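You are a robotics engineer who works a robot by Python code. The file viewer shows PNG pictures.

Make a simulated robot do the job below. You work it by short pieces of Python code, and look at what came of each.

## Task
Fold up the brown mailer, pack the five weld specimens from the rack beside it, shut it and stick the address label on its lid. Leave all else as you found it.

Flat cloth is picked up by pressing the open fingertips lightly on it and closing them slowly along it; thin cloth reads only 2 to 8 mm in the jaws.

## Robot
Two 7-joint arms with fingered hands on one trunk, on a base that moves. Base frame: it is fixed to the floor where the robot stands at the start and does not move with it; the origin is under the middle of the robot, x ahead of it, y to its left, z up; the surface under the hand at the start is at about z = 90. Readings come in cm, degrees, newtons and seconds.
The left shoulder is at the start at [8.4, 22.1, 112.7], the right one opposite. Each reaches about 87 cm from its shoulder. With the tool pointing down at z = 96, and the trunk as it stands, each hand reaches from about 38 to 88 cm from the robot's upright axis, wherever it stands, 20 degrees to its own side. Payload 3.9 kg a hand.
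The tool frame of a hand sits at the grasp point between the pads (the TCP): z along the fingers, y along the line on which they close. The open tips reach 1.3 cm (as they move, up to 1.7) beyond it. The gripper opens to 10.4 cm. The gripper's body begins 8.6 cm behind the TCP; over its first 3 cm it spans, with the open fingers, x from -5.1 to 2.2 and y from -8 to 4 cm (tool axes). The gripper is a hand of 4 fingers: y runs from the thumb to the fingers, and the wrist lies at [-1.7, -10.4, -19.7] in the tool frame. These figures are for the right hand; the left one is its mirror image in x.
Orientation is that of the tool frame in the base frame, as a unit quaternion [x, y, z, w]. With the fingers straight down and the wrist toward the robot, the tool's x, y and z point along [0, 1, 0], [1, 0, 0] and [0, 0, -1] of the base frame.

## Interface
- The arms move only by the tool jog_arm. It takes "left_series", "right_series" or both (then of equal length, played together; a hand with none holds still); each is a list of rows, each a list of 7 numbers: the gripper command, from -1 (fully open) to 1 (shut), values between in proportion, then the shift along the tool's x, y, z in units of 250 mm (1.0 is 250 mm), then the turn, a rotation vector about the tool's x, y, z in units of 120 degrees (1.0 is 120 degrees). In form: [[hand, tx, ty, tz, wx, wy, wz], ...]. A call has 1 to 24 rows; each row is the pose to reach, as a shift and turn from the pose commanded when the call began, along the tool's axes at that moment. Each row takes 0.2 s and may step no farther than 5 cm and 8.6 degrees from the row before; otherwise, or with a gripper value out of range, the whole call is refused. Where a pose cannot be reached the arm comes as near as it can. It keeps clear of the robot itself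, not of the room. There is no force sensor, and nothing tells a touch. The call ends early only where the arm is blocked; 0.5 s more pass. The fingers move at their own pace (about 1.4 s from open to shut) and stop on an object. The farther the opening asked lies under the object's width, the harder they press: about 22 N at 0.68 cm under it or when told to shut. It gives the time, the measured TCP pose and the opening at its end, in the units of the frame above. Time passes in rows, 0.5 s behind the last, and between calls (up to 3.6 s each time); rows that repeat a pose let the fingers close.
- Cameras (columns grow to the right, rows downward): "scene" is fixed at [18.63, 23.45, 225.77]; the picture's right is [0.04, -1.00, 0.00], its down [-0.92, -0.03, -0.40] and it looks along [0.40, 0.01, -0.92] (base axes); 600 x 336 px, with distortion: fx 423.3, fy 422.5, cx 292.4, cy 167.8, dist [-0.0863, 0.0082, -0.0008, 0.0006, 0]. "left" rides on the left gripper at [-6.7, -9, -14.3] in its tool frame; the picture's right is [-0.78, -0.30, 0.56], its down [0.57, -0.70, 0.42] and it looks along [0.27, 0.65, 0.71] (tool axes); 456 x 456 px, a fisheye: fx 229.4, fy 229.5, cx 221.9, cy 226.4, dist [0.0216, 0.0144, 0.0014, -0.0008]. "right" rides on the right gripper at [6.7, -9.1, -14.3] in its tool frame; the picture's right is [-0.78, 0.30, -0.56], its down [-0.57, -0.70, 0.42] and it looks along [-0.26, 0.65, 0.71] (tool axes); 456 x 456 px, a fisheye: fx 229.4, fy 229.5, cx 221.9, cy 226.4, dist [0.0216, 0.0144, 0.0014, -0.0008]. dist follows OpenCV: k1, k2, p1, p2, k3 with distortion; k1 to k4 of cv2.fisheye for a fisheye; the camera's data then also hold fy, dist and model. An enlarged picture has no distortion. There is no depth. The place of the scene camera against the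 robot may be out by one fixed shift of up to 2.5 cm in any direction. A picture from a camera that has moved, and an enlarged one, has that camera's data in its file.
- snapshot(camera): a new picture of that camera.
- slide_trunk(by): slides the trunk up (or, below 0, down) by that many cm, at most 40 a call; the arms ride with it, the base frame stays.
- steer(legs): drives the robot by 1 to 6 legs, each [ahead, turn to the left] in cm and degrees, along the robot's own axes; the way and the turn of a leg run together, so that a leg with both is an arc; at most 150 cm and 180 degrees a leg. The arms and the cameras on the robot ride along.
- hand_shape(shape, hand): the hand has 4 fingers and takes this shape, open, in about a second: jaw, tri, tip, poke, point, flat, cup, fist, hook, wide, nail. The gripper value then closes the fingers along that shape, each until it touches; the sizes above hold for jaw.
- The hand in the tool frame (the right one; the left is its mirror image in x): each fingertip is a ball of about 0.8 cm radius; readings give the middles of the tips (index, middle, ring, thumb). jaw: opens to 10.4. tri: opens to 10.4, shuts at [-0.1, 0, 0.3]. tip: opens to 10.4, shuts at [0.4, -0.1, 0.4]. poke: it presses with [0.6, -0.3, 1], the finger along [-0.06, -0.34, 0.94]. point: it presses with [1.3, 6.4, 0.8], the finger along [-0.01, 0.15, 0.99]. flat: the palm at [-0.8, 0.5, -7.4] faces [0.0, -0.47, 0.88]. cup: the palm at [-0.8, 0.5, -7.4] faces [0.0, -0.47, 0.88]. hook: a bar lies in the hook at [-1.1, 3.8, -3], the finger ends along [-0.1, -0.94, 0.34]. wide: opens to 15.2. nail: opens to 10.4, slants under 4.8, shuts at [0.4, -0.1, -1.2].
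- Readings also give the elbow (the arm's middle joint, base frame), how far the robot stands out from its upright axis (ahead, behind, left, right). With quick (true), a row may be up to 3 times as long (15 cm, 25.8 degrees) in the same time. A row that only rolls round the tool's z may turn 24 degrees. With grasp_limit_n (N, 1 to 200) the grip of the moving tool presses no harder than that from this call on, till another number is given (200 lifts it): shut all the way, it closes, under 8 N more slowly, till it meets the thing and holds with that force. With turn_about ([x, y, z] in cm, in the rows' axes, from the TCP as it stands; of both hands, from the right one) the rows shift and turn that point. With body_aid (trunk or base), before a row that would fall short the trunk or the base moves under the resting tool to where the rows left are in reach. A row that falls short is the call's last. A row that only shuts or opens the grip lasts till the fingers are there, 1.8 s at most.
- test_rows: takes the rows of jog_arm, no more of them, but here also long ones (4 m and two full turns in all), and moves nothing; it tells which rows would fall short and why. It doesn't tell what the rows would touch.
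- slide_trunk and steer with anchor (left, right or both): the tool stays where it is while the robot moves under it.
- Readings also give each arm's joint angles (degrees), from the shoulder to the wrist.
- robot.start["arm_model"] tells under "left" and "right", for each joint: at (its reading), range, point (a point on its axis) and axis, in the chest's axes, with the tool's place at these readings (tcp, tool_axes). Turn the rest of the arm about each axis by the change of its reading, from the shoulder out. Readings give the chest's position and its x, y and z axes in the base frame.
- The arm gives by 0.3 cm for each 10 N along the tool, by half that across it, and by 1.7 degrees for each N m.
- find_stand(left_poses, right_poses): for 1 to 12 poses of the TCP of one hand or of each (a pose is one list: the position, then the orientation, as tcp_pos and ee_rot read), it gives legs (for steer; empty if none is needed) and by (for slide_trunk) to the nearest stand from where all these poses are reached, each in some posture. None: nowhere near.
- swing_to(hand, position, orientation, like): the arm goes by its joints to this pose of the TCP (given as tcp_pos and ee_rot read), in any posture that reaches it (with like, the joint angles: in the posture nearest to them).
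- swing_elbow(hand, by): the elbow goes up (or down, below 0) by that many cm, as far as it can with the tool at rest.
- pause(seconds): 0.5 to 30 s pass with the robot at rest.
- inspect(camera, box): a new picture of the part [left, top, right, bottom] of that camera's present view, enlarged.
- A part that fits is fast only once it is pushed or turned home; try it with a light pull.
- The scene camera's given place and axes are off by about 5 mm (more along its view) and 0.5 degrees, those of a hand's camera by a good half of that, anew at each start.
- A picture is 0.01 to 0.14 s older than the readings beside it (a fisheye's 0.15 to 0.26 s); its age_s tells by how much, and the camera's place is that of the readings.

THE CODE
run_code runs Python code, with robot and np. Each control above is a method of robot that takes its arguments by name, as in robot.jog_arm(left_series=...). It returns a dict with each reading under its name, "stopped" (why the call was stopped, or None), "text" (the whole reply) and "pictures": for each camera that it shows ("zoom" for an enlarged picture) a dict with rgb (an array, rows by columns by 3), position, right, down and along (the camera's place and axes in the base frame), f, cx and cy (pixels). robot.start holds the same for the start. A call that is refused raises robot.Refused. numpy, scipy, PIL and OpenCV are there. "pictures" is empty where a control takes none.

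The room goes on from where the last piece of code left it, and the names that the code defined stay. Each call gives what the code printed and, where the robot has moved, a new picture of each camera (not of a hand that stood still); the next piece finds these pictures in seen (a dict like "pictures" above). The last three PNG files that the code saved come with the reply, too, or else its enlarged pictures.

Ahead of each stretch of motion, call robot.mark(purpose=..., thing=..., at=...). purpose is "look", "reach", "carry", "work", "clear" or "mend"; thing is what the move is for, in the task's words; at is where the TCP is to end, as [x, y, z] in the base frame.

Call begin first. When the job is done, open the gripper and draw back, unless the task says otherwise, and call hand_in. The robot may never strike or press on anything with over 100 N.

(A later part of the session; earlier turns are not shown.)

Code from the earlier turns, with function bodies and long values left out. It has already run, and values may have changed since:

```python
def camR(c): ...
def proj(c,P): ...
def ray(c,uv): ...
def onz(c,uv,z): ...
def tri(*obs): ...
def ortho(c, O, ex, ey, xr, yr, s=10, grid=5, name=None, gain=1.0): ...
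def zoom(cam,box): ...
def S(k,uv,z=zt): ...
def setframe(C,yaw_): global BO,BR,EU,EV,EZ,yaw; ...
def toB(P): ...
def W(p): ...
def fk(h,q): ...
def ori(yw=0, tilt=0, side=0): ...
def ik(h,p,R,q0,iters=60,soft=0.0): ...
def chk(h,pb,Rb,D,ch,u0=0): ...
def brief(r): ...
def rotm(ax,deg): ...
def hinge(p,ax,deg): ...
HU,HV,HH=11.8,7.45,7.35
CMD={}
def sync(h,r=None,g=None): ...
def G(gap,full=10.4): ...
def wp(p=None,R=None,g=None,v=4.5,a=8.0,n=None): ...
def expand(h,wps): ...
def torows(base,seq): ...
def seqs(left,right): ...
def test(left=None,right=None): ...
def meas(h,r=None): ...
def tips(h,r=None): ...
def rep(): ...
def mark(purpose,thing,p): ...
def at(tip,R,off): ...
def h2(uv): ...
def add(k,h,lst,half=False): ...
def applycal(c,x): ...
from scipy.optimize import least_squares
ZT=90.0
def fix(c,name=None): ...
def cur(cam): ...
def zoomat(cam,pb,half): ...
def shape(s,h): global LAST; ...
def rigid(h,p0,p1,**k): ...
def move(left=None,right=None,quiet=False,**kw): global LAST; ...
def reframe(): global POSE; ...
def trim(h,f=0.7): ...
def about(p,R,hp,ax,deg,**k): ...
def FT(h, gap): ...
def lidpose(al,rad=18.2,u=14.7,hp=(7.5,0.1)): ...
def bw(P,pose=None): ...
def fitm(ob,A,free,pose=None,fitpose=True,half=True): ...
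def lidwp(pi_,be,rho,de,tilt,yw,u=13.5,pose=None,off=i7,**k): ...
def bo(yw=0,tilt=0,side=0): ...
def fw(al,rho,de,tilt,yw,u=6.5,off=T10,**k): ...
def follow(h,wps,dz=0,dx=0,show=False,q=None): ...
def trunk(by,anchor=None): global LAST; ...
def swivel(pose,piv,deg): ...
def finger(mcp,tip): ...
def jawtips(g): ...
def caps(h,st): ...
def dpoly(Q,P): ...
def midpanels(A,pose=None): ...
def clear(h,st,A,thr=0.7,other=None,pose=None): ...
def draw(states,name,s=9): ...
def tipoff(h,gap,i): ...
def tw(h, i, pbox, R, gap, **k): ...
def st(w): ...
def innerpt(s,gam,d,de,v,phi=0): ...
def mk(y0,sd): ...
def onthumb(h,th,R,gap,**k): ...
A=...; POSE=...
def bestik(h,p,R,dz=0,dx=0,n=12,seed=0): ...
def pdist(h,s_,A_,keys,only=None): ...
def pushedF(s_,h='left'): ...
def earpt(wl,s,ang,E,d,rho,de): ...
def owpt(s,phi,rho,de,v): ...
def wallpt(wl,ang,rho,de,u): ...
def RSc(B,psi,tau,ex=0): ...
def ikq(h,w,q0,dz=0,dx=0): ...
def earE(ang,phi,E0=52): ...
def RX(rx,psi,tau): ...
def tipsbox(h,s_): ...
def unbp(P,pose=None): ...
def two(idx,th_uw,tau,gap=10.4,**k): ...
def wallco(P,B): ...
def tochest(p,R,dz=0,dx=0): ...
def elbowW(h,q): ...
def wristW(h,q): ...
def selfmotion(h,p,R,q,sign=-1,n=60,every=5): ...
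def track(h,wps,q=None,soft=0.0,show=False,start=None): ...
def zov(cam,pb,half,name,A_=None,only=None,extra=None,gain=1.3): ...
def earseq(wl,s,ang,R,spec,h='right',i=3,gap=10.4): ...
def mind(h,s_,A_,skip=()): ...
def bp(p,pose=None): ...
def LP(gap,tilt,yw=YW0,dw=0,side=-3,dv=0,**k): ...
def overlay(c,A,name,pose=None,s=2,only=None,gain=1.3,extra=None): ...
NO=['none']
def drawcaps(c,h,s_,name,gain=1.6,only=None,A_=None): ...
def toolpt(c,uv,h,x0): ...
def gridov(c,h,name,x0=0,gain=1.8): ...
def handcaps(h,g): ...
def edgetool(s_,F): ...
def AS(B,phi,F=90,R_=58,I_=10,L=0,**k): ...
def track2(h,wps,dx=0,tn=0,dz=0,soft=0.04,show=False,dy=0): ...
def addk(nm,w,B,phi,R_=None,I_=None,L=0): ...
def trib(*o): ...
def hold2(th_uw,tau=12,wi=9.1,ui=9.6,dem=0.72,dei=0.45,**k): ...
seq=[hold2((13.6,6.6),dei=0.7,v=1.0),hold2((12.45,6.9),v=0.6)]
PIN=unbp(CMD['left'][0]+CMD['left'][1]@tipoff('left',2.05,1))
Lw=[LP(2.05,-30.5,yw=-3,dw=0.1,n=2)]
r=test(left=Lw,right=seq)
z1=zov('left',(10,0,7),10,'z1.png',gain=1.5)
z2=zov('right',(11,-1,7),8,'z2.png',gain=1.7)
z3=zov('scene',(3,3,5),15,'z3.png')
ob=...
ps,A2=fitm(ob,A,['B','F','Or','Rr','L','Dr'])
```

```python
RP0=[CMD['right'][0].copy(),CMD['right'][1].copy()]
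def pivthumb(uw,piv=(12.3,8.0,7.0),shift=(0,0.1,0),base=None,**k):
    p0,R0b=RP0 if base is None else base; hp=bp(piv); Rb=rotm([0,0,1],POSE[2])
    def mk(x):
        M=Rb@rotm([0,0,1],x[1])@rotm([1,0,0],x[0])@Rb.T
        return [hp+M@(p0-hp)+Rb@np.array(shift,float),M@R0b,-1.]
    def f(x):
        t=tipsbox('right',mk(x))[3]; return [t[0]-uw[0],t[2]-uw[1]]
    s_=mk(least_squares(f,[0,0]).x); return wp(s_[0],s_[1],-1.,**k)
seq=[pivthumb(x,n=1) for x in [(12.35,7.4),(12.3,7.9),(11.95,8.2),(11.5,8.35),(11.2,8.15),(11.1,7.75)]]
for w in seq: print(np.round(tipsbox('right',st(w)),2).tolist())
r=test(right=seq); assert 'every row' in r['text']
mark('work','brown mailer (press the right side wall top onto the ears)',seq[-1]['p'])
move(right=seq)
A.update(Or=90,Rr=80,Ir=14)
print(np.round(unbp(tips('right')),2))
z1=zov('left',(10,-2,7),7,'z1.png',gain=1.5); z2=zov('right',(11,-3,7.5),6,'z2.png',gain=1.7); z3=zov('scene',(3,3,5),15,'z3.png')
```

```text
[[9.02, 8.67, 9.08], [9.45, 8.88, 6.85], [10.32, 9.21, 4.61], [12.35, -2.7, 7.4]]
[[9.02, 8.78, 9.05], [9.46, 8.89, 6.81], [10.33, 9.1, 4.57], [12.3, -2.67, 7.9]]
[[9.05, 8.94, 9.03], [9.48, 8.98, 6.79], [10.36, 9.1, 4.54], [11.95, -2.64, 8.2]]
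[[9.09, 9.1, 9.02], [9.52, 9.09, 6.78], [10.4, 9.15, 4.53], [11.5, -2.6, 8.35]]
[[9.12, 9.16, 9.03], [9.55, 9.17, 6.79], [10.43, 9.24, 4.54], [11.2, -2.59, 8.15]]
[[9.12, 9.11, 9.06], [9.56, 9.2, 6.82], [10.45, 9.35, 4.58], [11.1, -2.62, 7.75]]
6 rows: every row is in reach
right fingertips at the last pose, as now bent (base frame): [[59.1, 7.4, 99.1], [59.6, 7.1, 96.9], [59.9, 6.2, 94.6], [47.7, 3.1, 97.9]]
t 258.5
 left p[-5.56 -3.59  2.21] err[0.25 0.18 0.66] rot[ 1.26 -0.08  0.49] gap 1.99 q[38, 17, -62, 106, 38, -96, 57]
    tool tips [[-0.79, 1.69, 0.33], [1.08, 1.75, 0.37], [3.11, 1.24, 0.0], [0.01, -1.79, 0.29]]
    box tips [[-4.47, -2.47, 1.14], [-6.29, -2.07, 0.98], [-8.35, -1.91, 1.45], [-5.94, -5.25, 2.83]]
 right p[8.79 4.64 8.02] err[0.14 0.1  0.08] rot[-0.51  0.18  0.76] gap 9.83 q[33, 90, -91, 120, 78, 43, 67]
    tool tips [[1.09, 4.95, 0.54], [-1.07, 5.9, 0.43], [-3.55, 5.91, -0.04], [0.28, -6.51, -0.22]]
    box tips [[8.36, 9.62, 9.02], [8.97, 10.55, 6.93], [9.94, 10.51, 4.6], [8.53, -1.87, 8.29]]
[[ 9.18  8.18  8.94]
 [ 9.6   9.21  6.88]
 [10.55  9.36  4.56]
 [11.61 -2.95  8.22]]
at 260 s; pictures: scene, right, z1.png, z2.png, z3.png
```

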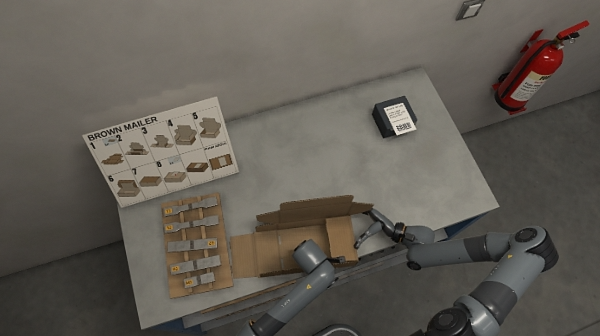

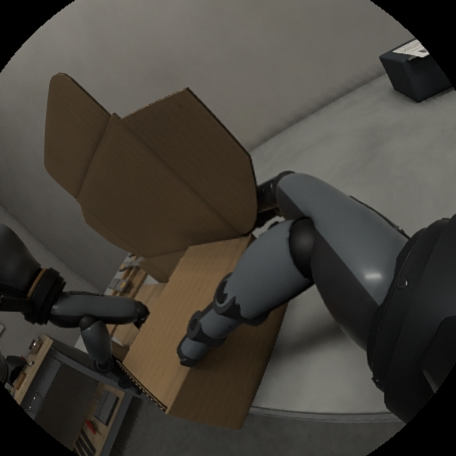

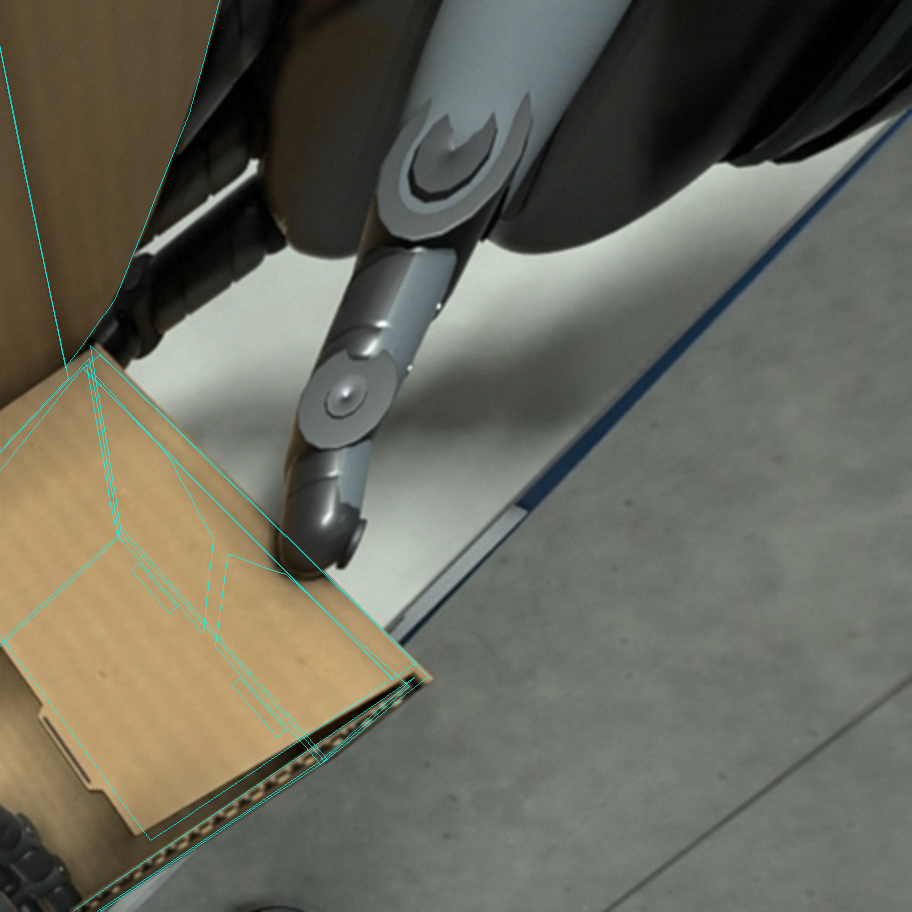

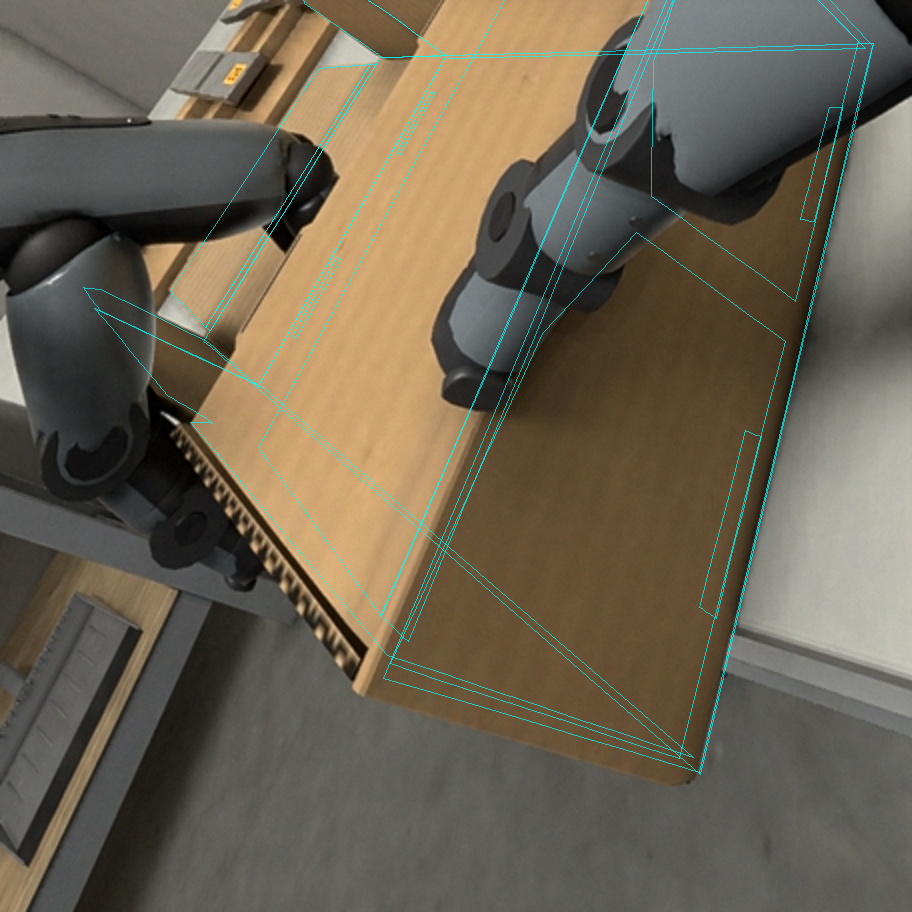

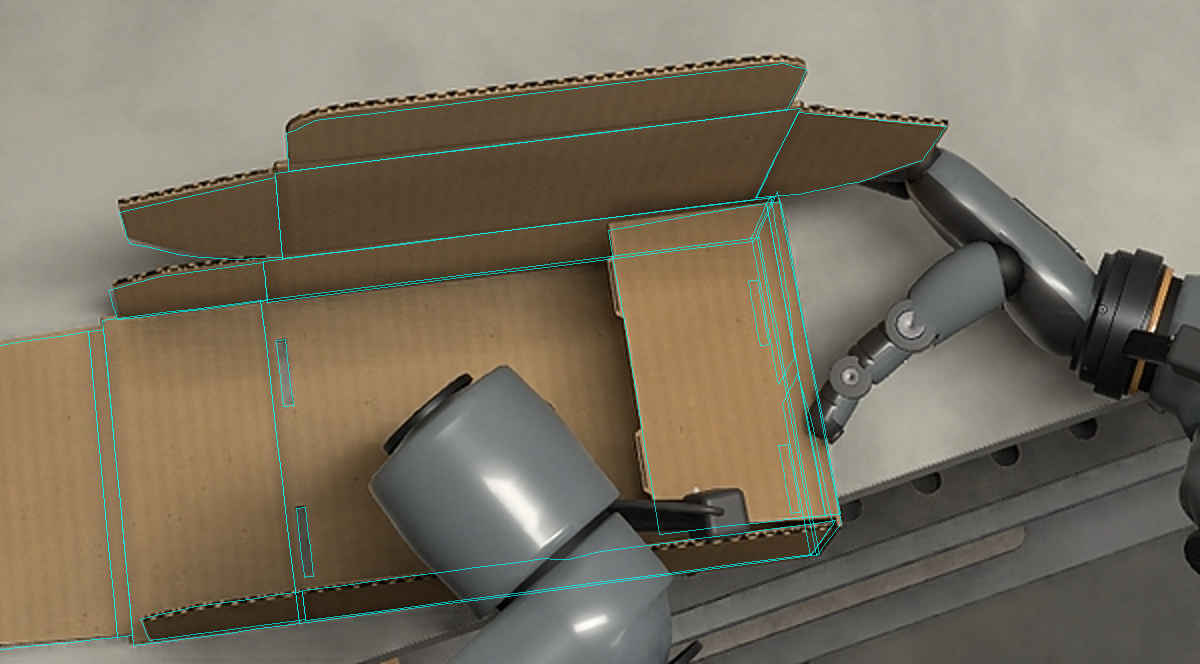

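```python
def rollpt(s,gam,d,de,v,piv=(11.1,7.45)):
    g=np.radians(gam); return np.array([s*(piv[0]-d*np.cos(g)-de*np.sin(g)),v,piv[1]-d*np.sin(g)+de*np.cos(g)])
PIN=unbp(CMD['left'][0]+CMD['left'][1]@tipoff('left',2.05,1)); YW2=-3-9.0-POSE[2]; print(PIN,LP(2.05,-30.5,yw=YW2)['p']-CMD['left'][0])
off=[LP(2.05,-24,yw=YW2,dw=0.6,n=1),LP(2.8,-18,yw=YW2,dw=1.8,dv=0.4,n=1),LP(3.6,-13,yw=0,dw=5,dv=1.0,n=1),LP(3.6,-8,yw=0,dw=9.5,dv=1.6,n=1)]
over=[tw('left',0,(3.0,-1.0,11.5),bo(0,-3,0),2.6),tw('left',0,rollpt(1,4,4.2,1.6,1.2),bo(0,0,0),2.0)]
gams=[4,18,32,46,60,72]
arc=[tw('left',0,rollpt(1,g,4.2,0.8,1.2),bo(0,0,-min(30,g*0.5)),2.0,n=1) for g in gams]
for s_ in expand('left',off+over): print(clear('left',s_,dict(A,F=86),0.5,other=CMD['right']),end=' | ')
print()
for g,w in zip(gams+[90],arc+[tw('left',0,rollpt(1,90,4.2,0.8,1.2),bo(0,0,-30),2.0)]): print(g,np.round(tipsbox('left',st(w)),1).tolist(),clear('left',st(w),dict(A,Rr=88,Ir=g+2),0.8,other=CMD['right']))
Rw=[pivthumb((10.95,7.55),n=2)]
r=test(left=off+over+arc,right=Rw); print(track2('left',off+over+arc))
```

```text
[-2.96 -6.26  0.2 ] [0. 0. 0.]
thK/F:-0.2 midT/base:-0.2 thP/F:-0.2 idxT/base:-0.1 midT/table:-0.0 thM/F:0.0 ringT/base:0.1 idxT/table:0.1 midM/base:0.2 |  |  |  |  |  |  |  | 
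4 [[6.9, 1.2, 8.0], [5.0, 1.2, 7.9], [3.0, 1.2, 8.2], [6.1, -2.4, 8.0]] idxT/Ir:-0.2 midT/Ir:-0.1 thT/Ir:-0.1 ringT/Ir:0.6
18 [[6.9, 1.2, 6.9], [5.0, 1.2, 6.6], [3.0, 1.2, 6.7], [6.1, -2.4, 6.9]] idxT/Ir:-0.2 thT/Ir:0.0 midT/Ir:0.1
32 [[7.1, 1.2, 5.9], [5.3, 1.2, 5.4], [3.3, 1.2, 5.2], [6.3, -2.4, 5.8]] idxT/Ir:-0.2 thT/Ir:0.1 midT/Ir:0.3
46 [[7.6, 1.2, 5.0], [5.9, 1.2, 4.2], [3.9, 1.2, 3.8], [6.8, -2.4, 4.8]] idxT/Ir:-0.2 thT/Ir:0.2 midT/Ir:0.6
60 [[8.3, 1.2, 4.2], [6.7, 1.2, 3.3], [4.8, 1.2, 2.6], [7.6, -2.4, 3.9]] idxT/Ir:-0.2 thT/Ir:0.3 midT/Ir:0.8
72 [[9.0, 1.2, 3.7], [7.4, 1.2, 2.7], [5.5, 1.2, 2.1], [8.3, -2.4, 3.4]] idxT/Ir:-0.1 thT/Ir:0.5 idxM/Ir:0.7
90 [[10.3, 1.2, 3.2], [8.7, 1.2, 2.3], [6.8, 1.2, 1.7], [9.6, -2.4, 2.9]] idxT/Ir:-0.1 idxT/EBr:0.3 idxM/Ir:0.4 idxT/Or:0.6 thT/Ir:0.6 ringT/base:0.7 idxM/EBr:0.8
14 rows: every row is in reach
left fingertips at the last pose, as now bent (base frame): [[51.6, 6.1, 94.4], [51.3, 7.7, 93.5], [50.6, 9.6, 92.8], [48.0, 6.3, 94.1]]
right fingertips at the last pose, as now bent (base frame): [[58.8, 7.4, 99.1], [59.7, 7.1, 96.9], [60.0, 6.2, 94.6], [47.7, 3.2, 97.7]]
[22, 25, 26, 23, 18, 22, 22, 25, 28, 30, 37, 36, 37, 38, 40]
at 260 s; pictures: scene
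```

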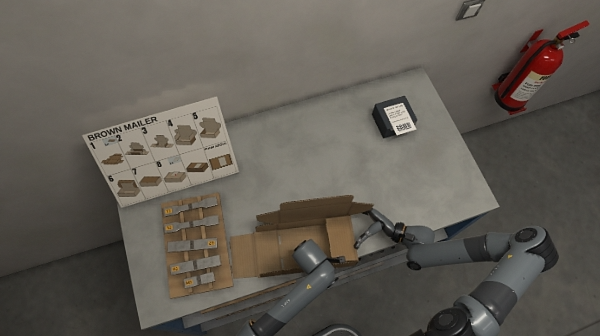

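```python
off=[LP(2.05,-24,yw=YW2,dw=0.6,n=1),LP(2.9,-18,yw=YW2,dw=1.8,dv=0.1,n=1),LP(3.6,-13,yw=0,dw=5,dv=0.2,n=1),LP(3.6,-8,yw=0,dw=9.3,dv=0.6,n=1)]
over=[tw('left',0,(2.5,-2.0,11.3),bo(0,-3,0),2.8),tw('left',0,rollpt(1,4,4.2,2.0,1.2),bo(0,0,0),2.0)]
mark('reach','brown mailer (right inner wall)',over[-1]['p'])
move(left=[wp(n=1)]+off+over,right=Rw)
print(np.round(unbp(tips('right')),2))
A.update(F=86)
z1=zov('left',(8,-1,7),9,'z1.png',gain=1.5); z2=zov('right',(11,-3,7.5),7,'z2.png',gain=1.7); z3=zov('scene',(3,3,5),15,'z3.png')
```

```text
t 262.8
 left p[ 3.53  1.58 10.26] err[ 0.1  -0.02  0.63] rot[ 0.78 -0.23  0.24] gap 2.17 q[46, 9, -71, 106, 12, -90, 69]
    tool tips [[-0.73, 1.71, 0.27], [1.01, 1.87, 0.43], [3.07, 1.82, 0.01], [-0.03, -1.67, 0.21]]
    box tips [[4.58, 3.12, 10.02], [2.91, 3.62, 9.86], [0.88, 3.96, 10.27], [3.24, -0.06, 10.03]]
 right p[8.66 4.74 8.2 ] err[0.07 0.18 0.36] rot[-1.53  0.55  0.62] gap 9.83 q[33, 91, -90, 122, 80, 43, 65]
    tool tips [[1.09, 4.95, 0.54], [-1.07, 5.9, 0.43], [-3.55, 5.91, -0.04], [0.06, -6.63, -0.27]]
    box tips [[8.31, 9.73, 9.19], [8.94, 10.65, 7.11], [9.9, 10.6, 4.78], [8.38, -1.89, 8.26]]
[[ 9.11  8.28  9.12]
 [ 9.54  9.3   7.05]
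 [10.49  9.44  4.74]
 [11.47 -3.    8.2 ]]
at 263 s; pictures: scene, left, z1.png, z2.png, z3.png
```

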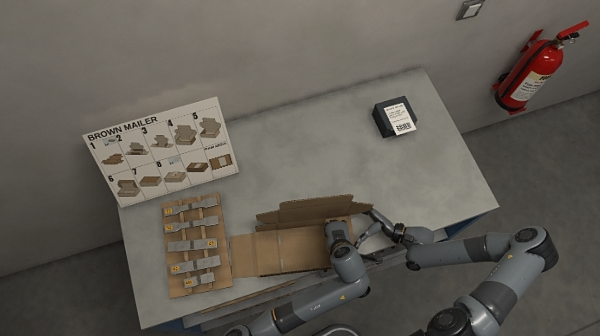

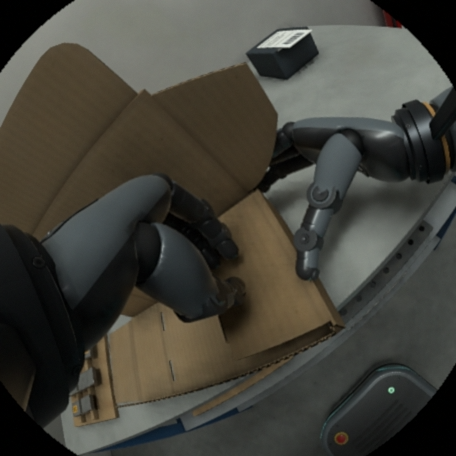

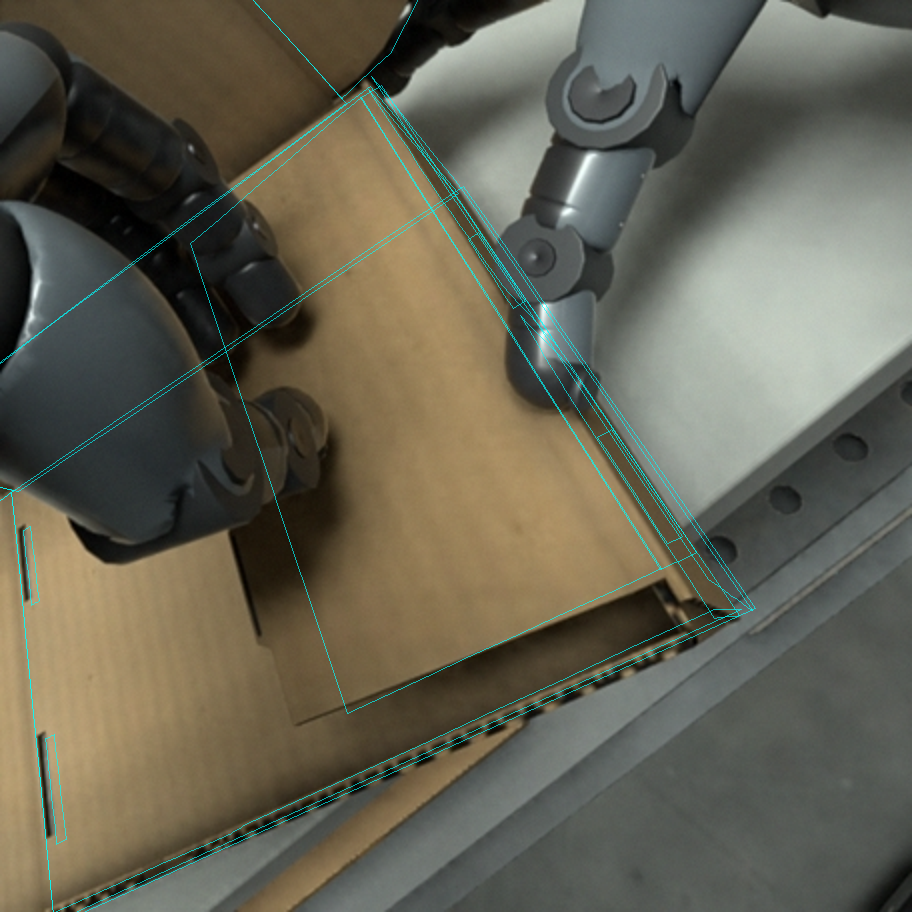

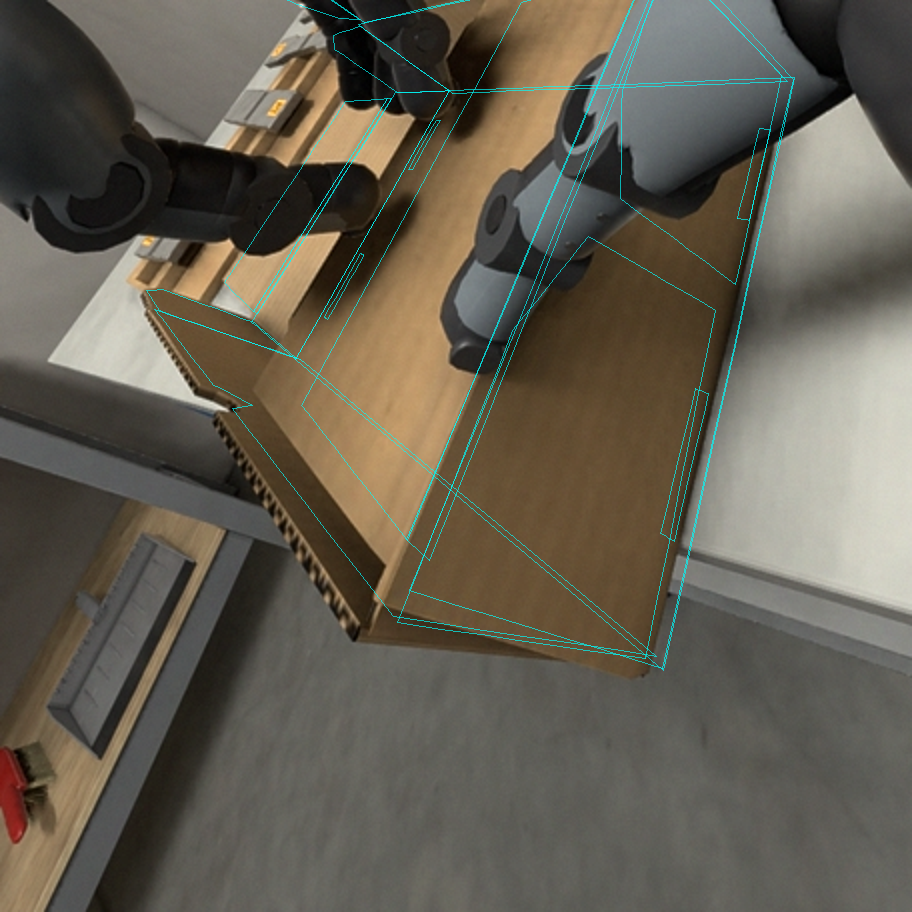

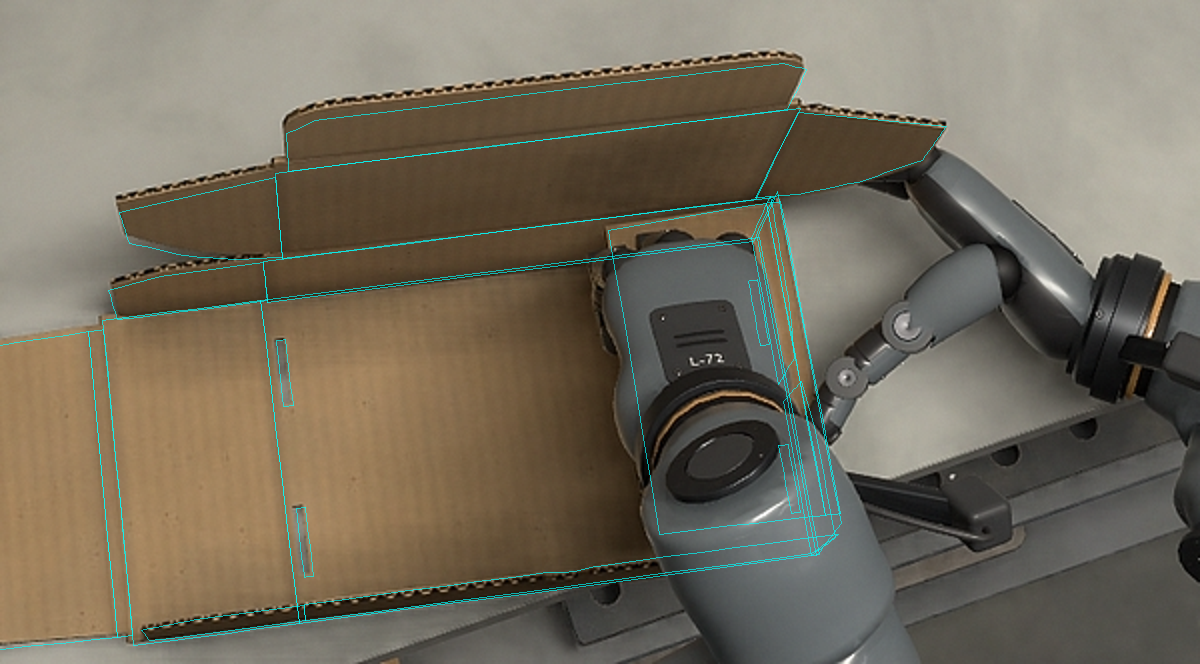

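```python
trim('left',0.9)
ps,A2=fitm([(z1,'Ir',1,(296,724)),(z2,'Ir',1,(255,385)),(z3,'Ir',2,(604,229)),(z1,'Or',1,(733,602)),(z2,'Or',1,(377,601)),(z1,'F',2,(716,634)),(z2,'F',2,(352,636)),(z3,'EFl',2,(141,638)),(z3,'slotl1',None,(283,372)),(z3,'slotl-1',None,(303,541)),(z2,'Or',0,(636,678)),(z3,'EBl',2,(111,282))],dict(A,Rr=88),['F','B','Or','Ir'])
A.update(A2)
gams=[14,28,42,56,69]
arc=[tw('left',0,rollpt(1,g,4.2,0.75,1.2,piv=(11.0,7.45)),bo(0,0,-min(30,g*0.5)),2.0,n=1) for g in gams]
r=test(left=arc); assert 'every row' in r['text']
mark('work','brown mailer (roll right inner wall in)',arc[-1]['p'])
move(left=arc)
A.update(Rr=89,Ir=69)
print(np.round(unbp(tips('left')),2),np.round(unbp(tips('right')),2))
z1=zov('left',(9,-2,4),7,'z1.png',gain=2.0); z2=zov('right',(11,-3,7.5),7,'z2.png',gain=1.7); z3=zov('scene',(3,3,5),15,'z3.png')
```

```text
pose [ -2.52   3.25 -12.08] {'F': 84.5, 'B': 87.4, 'Or': 90.9, 'Ir': -6.6} res [0.24 0.16 0.23 0.49 0.26 0.16 0.41 0.27 0.09 0.14 0.33 0.19]
5 rows: every row is in reach
left fingertips at the last pose, as now bent (base frame): [[51.5, 6.5, 94.0], [51.4, 8.1, 93.0], [51.0, 10.0, 92.3], [48.1, 6.7, 93.7]]
t 264.3
 left p[5.16 1.4  4.  ] err[-0.19  0.19  0.22] rot[ 0.32 -0.04  0.51] gap 1.94 q[30, 17, -67, 105, 13, -55, 73]
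    tool tips [[-0.77, 1.78, 0.42], [1.09, 1.83, 0.35], [3.07, 1.82, 0.01], [-0.07, -1.74, 0.26]]
    box tips [[6.36, 2.98, 4.03], [4.75, 3.34, 3.16], [2.9, 3.7, 2.47], [5.01, -0.35, 3.8]]
 right p[8.46 4.75 8.43] err[-0.13  0.19  0.59] rot[-1.63  0.57  0.5 ] gap 9.81 q[33, 91, -90, 122, 80, 43, 65]
    tool tips [[1.13, 4.93, 0.48], [-1.07, 5.9, 0.43], [-3.55, 5.91, -0.04], [-0.07, -6.72, -0.29]]
    box tips [[8.17, 9.72, 9.47], [8.75, 10.66, 7.33], [9.72, 10.6, 5.0], [8.2, -1.97, 8.38]]
[[ 8.54  1.33  4.  ]
 [ 6.91  1.37  3.14]
 [ 5.04  1.35  2.45]
 [ 7.89 -2.16  3.77]] [[ 8.98  8.24  9.39]
 [ 9.36  9.27  7.27]
 [10.31  9.4   4.96]
 [11.31 -3.11  8.31]]
at 266 s; pictures: scene, left, z1.png, z2.png, z3.png
```

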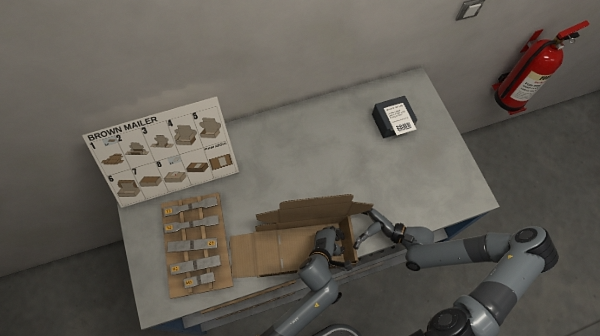

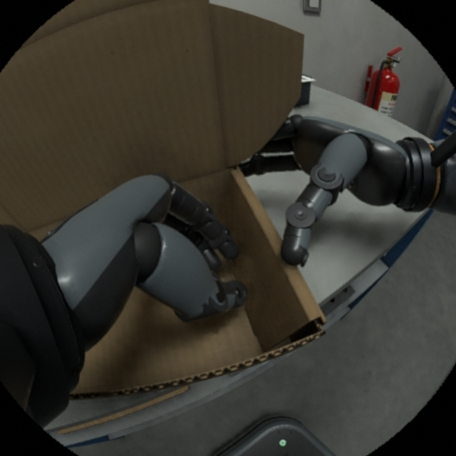

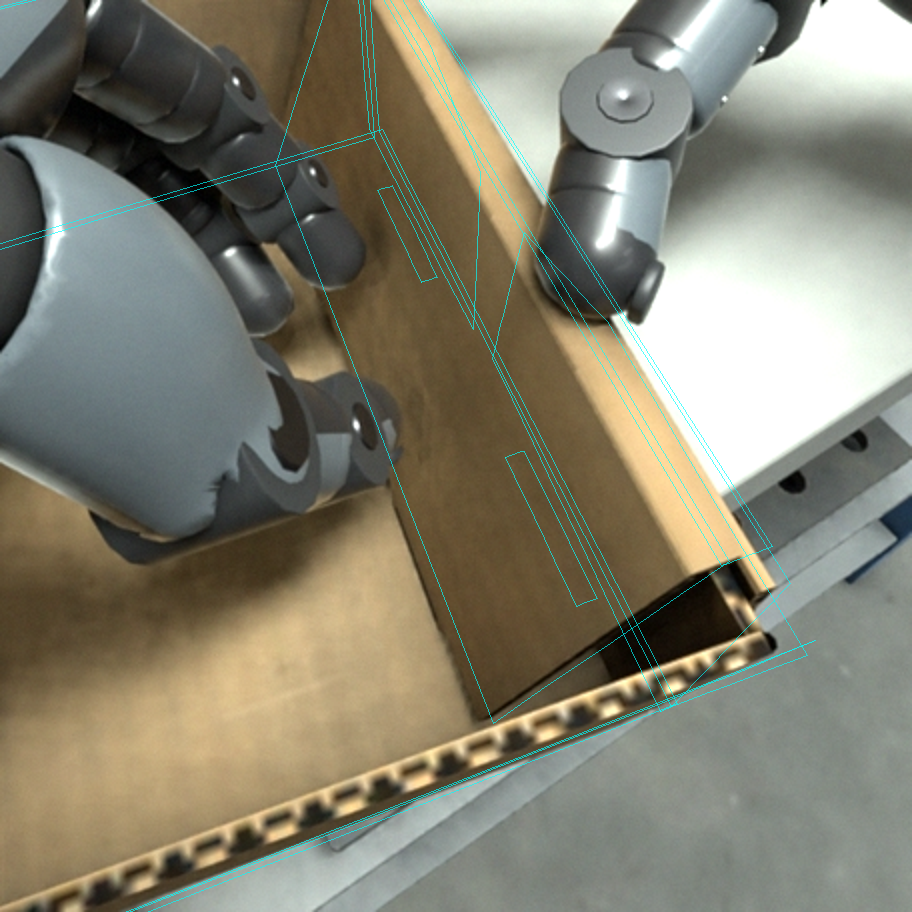

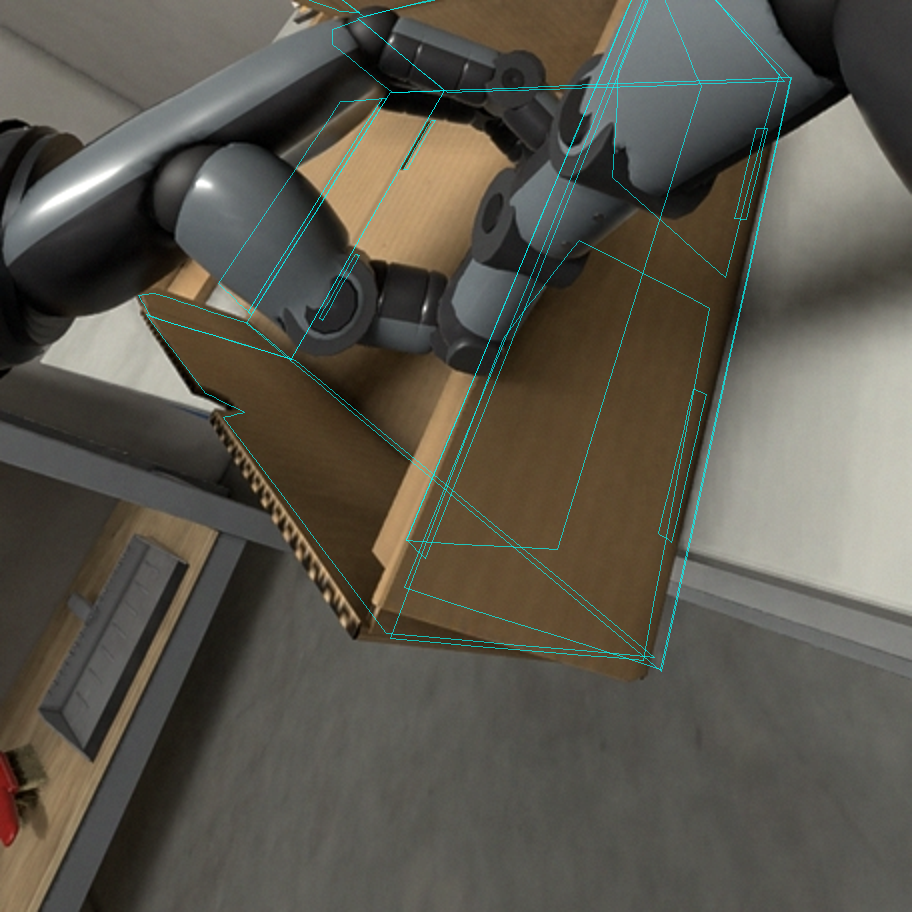

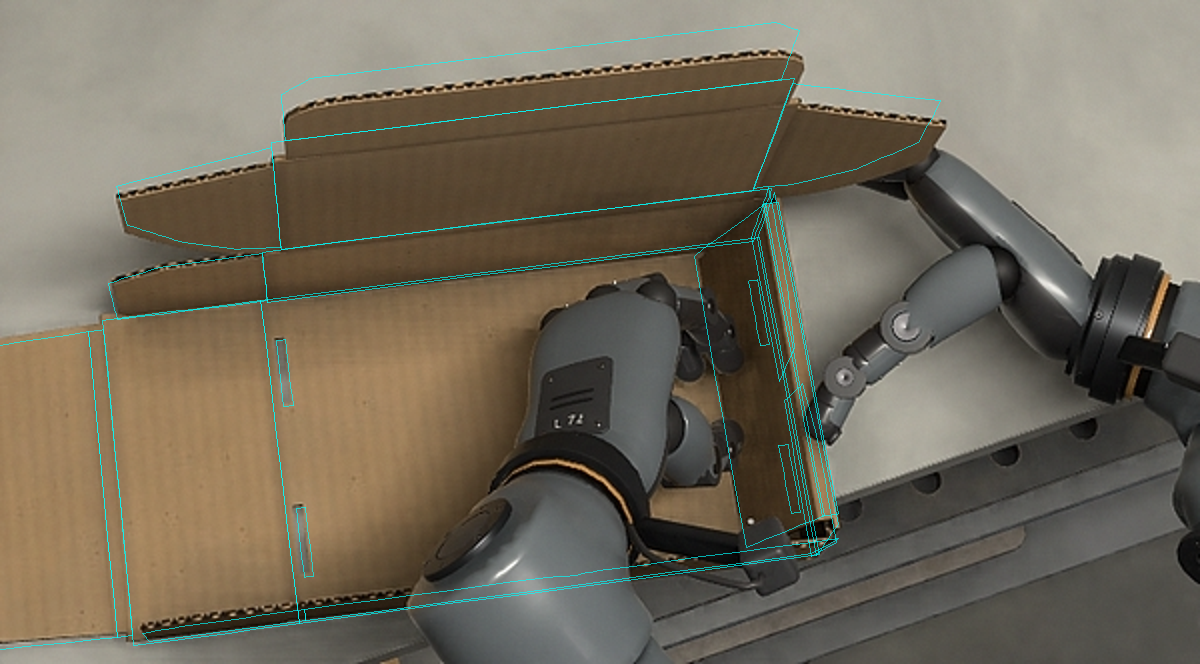

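```python
POSE[:]=[-2.5,3.27,-11.9]
arc=[tw('left',0,(u_,1.3,w_),bo(0,0,-30),2.0,n=1) for u_,w_ in [(9.3,3.45),(9.75,3.25),(10.15,3.15),(10.45,3.1)]]
print(arc[0]['p']-CMD['left'][0])
mark('work','brown mailer (press right inner wall into its slots)',arc[-1]['p'])
r=move(left=arc)
print(r['text'][-400:])
A.update(Rr=90,Ir=89,B=89)
print(np.round(unbp(tips('left')),2),np.round(unbp(tips('right')),2))
z1=zov('left',(10.5,-3,3),6,'z1.png',gain=2.4); z2=zov('right',(11,-3,7.5),7,'z2.png',gain=1.7); z3=zov('scene',(7,1,4),10,'z3.png',gain=1.8)
```

```text
[ 0.36 -0.17 -0.35]
t 267.5
 left p[6.05 1.08 3.64] err[-0.78  0.28  0.57] rot[ 0.98 -0.15  1.3 ] gap 2.03 q[29, 15, -68, 103, 10, -55, 74]
    tool tips [[-0.86, 1.82, 0.46], [1.09, 1.83, 0.35], [3.07, 1.82, 0.01], [0.05, -1.87, 0.34]]
    box tips [[7.35, 2.69, 3.7], [5.64, 3.04, 2.82], [3.78, 3.39, 2.13], [5.84, -0.77, 3.29]]
 right p[8.7  4.76 8.22] err[0.11 0.2  0.38] rot[-1.72  0.24  0.6 ] gap 9.83 q[33, 91, -90, 121, 79, 43, 66]
    tool tips [[1.19, 5.34, 0.46], [-1.07, 5.9, 0.43], [-3.55, 5.91, -0.04], [0.0, -6.9, -0.52]]
    box tips [[8.43, 10.13, 9.31], [8.98, 10.66, 7.11], [9.96, 10.6, 4.79], [8.65, -2.16, 8.3]]
nt angles: [33.1, 91.1, -90.3, 121.4, 79.3, 42.8, 65.6]
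right_elbow: [40.77, -34.72, 129.57]
left joints allow a turn about the tool's z of: [160.0, -50.0]
trunk travel left (down, up): [-75.2, 18.8]
robot x, y, heading: [2.67, 1.84, 30.9]
stands out: [53.1, 24.1, 31.8, 57.7]
chest position: [2.57, 1.5, 130.0]
chest axes: [[0.858, 0.5136, 0.0014], [-0.5136, 0.858, -0.0018], [-0.0021, 0.0008, 1.0]]
[[ 9.68  1.45  3.67]
 [ 7.94  1.44  2.8 ]
 [ 6.08  1.4   2.11]
 [ 8.92 -2.22  3.26]] [[ 9.21  8.9   9.24]
 [ 9.63  9.52  7.05]
 [10.6   9.67  4.75]
 [11.93 -2.99  8.23]]
at 268 s; pictures: scene, left, z1.png, z2.png, z3.png
```

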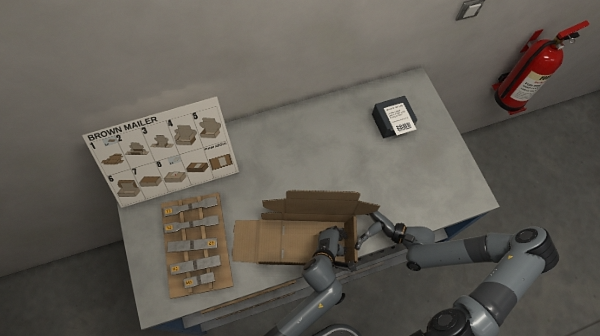

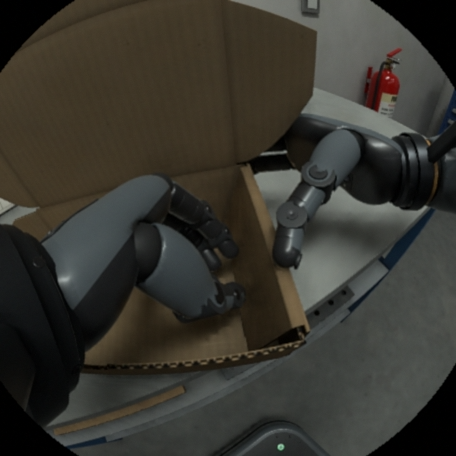

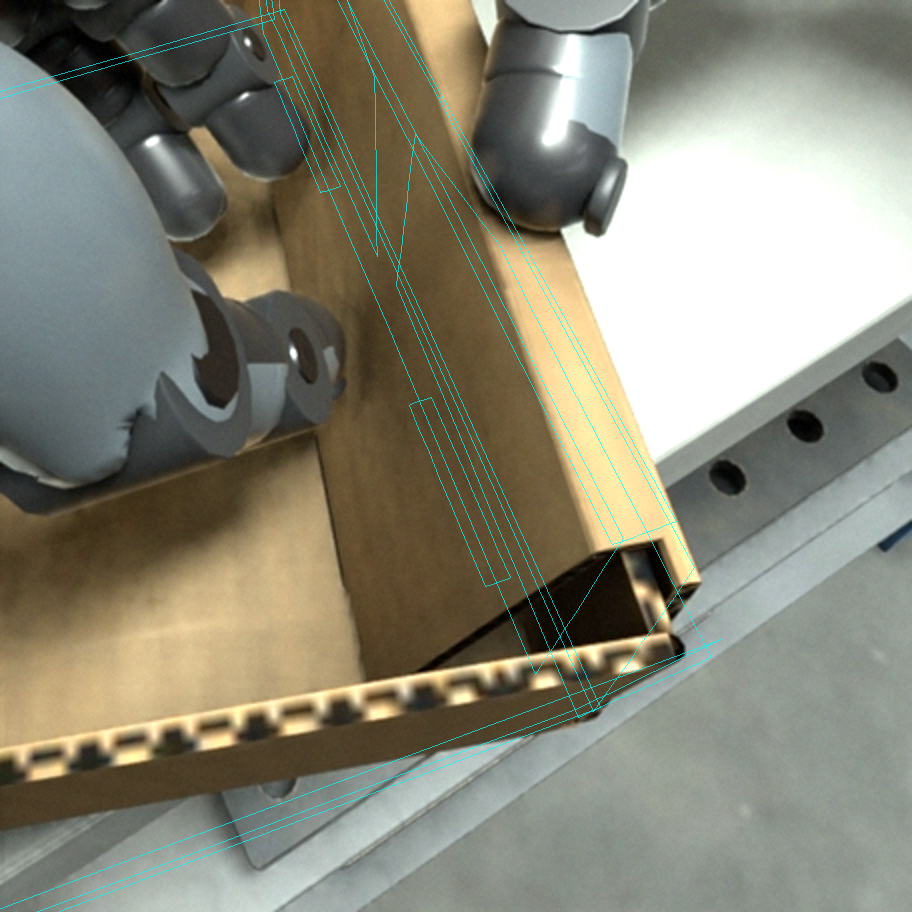

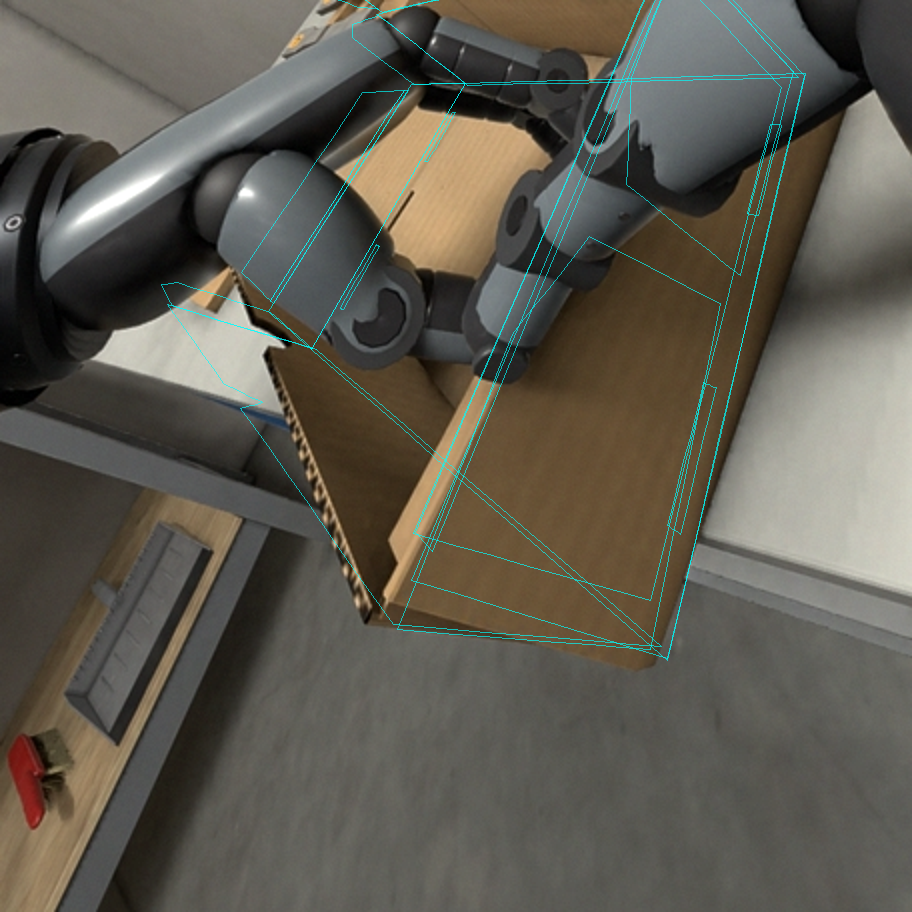

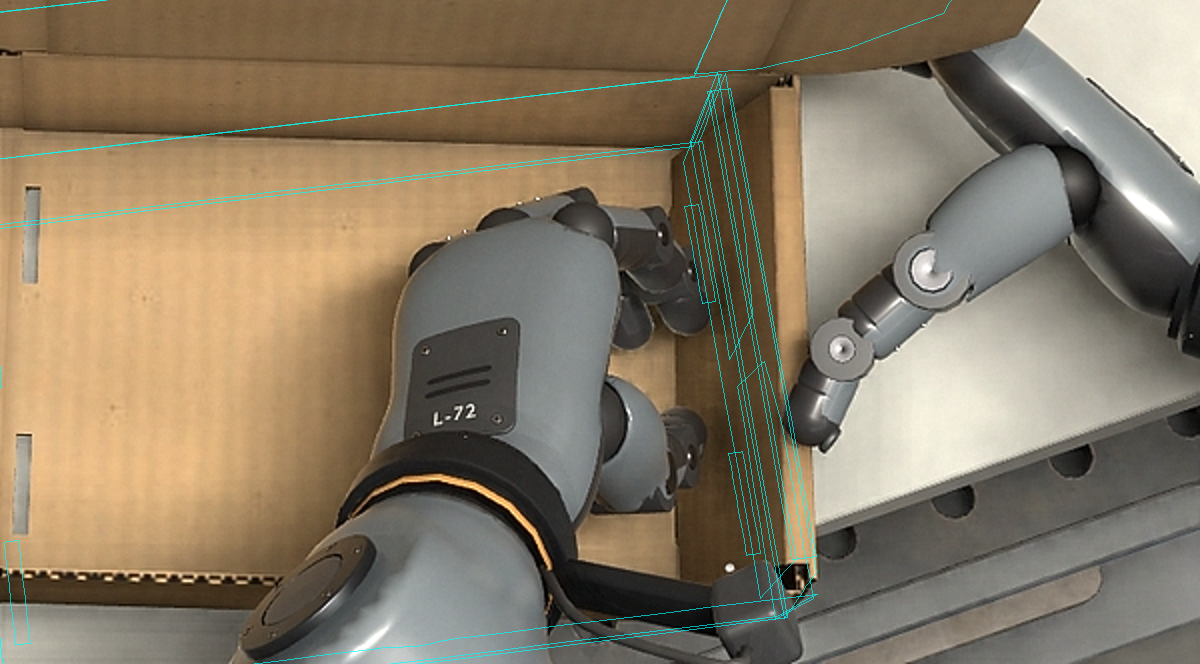

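```python
z4=zov('scene',(0,3,3),14,'z4.png',only=NO,gain=1.5); z5=zov('left',(9.5,-5,1),3.5,'z5.png',only=NO,gain=3.0); z6=zov('scene',(10.5,-4.5,3),4,'z6.png',only=NO,gain=2.2)
```

```text
at 268 s; pictures: z4.png, z5.png, z6.png
```

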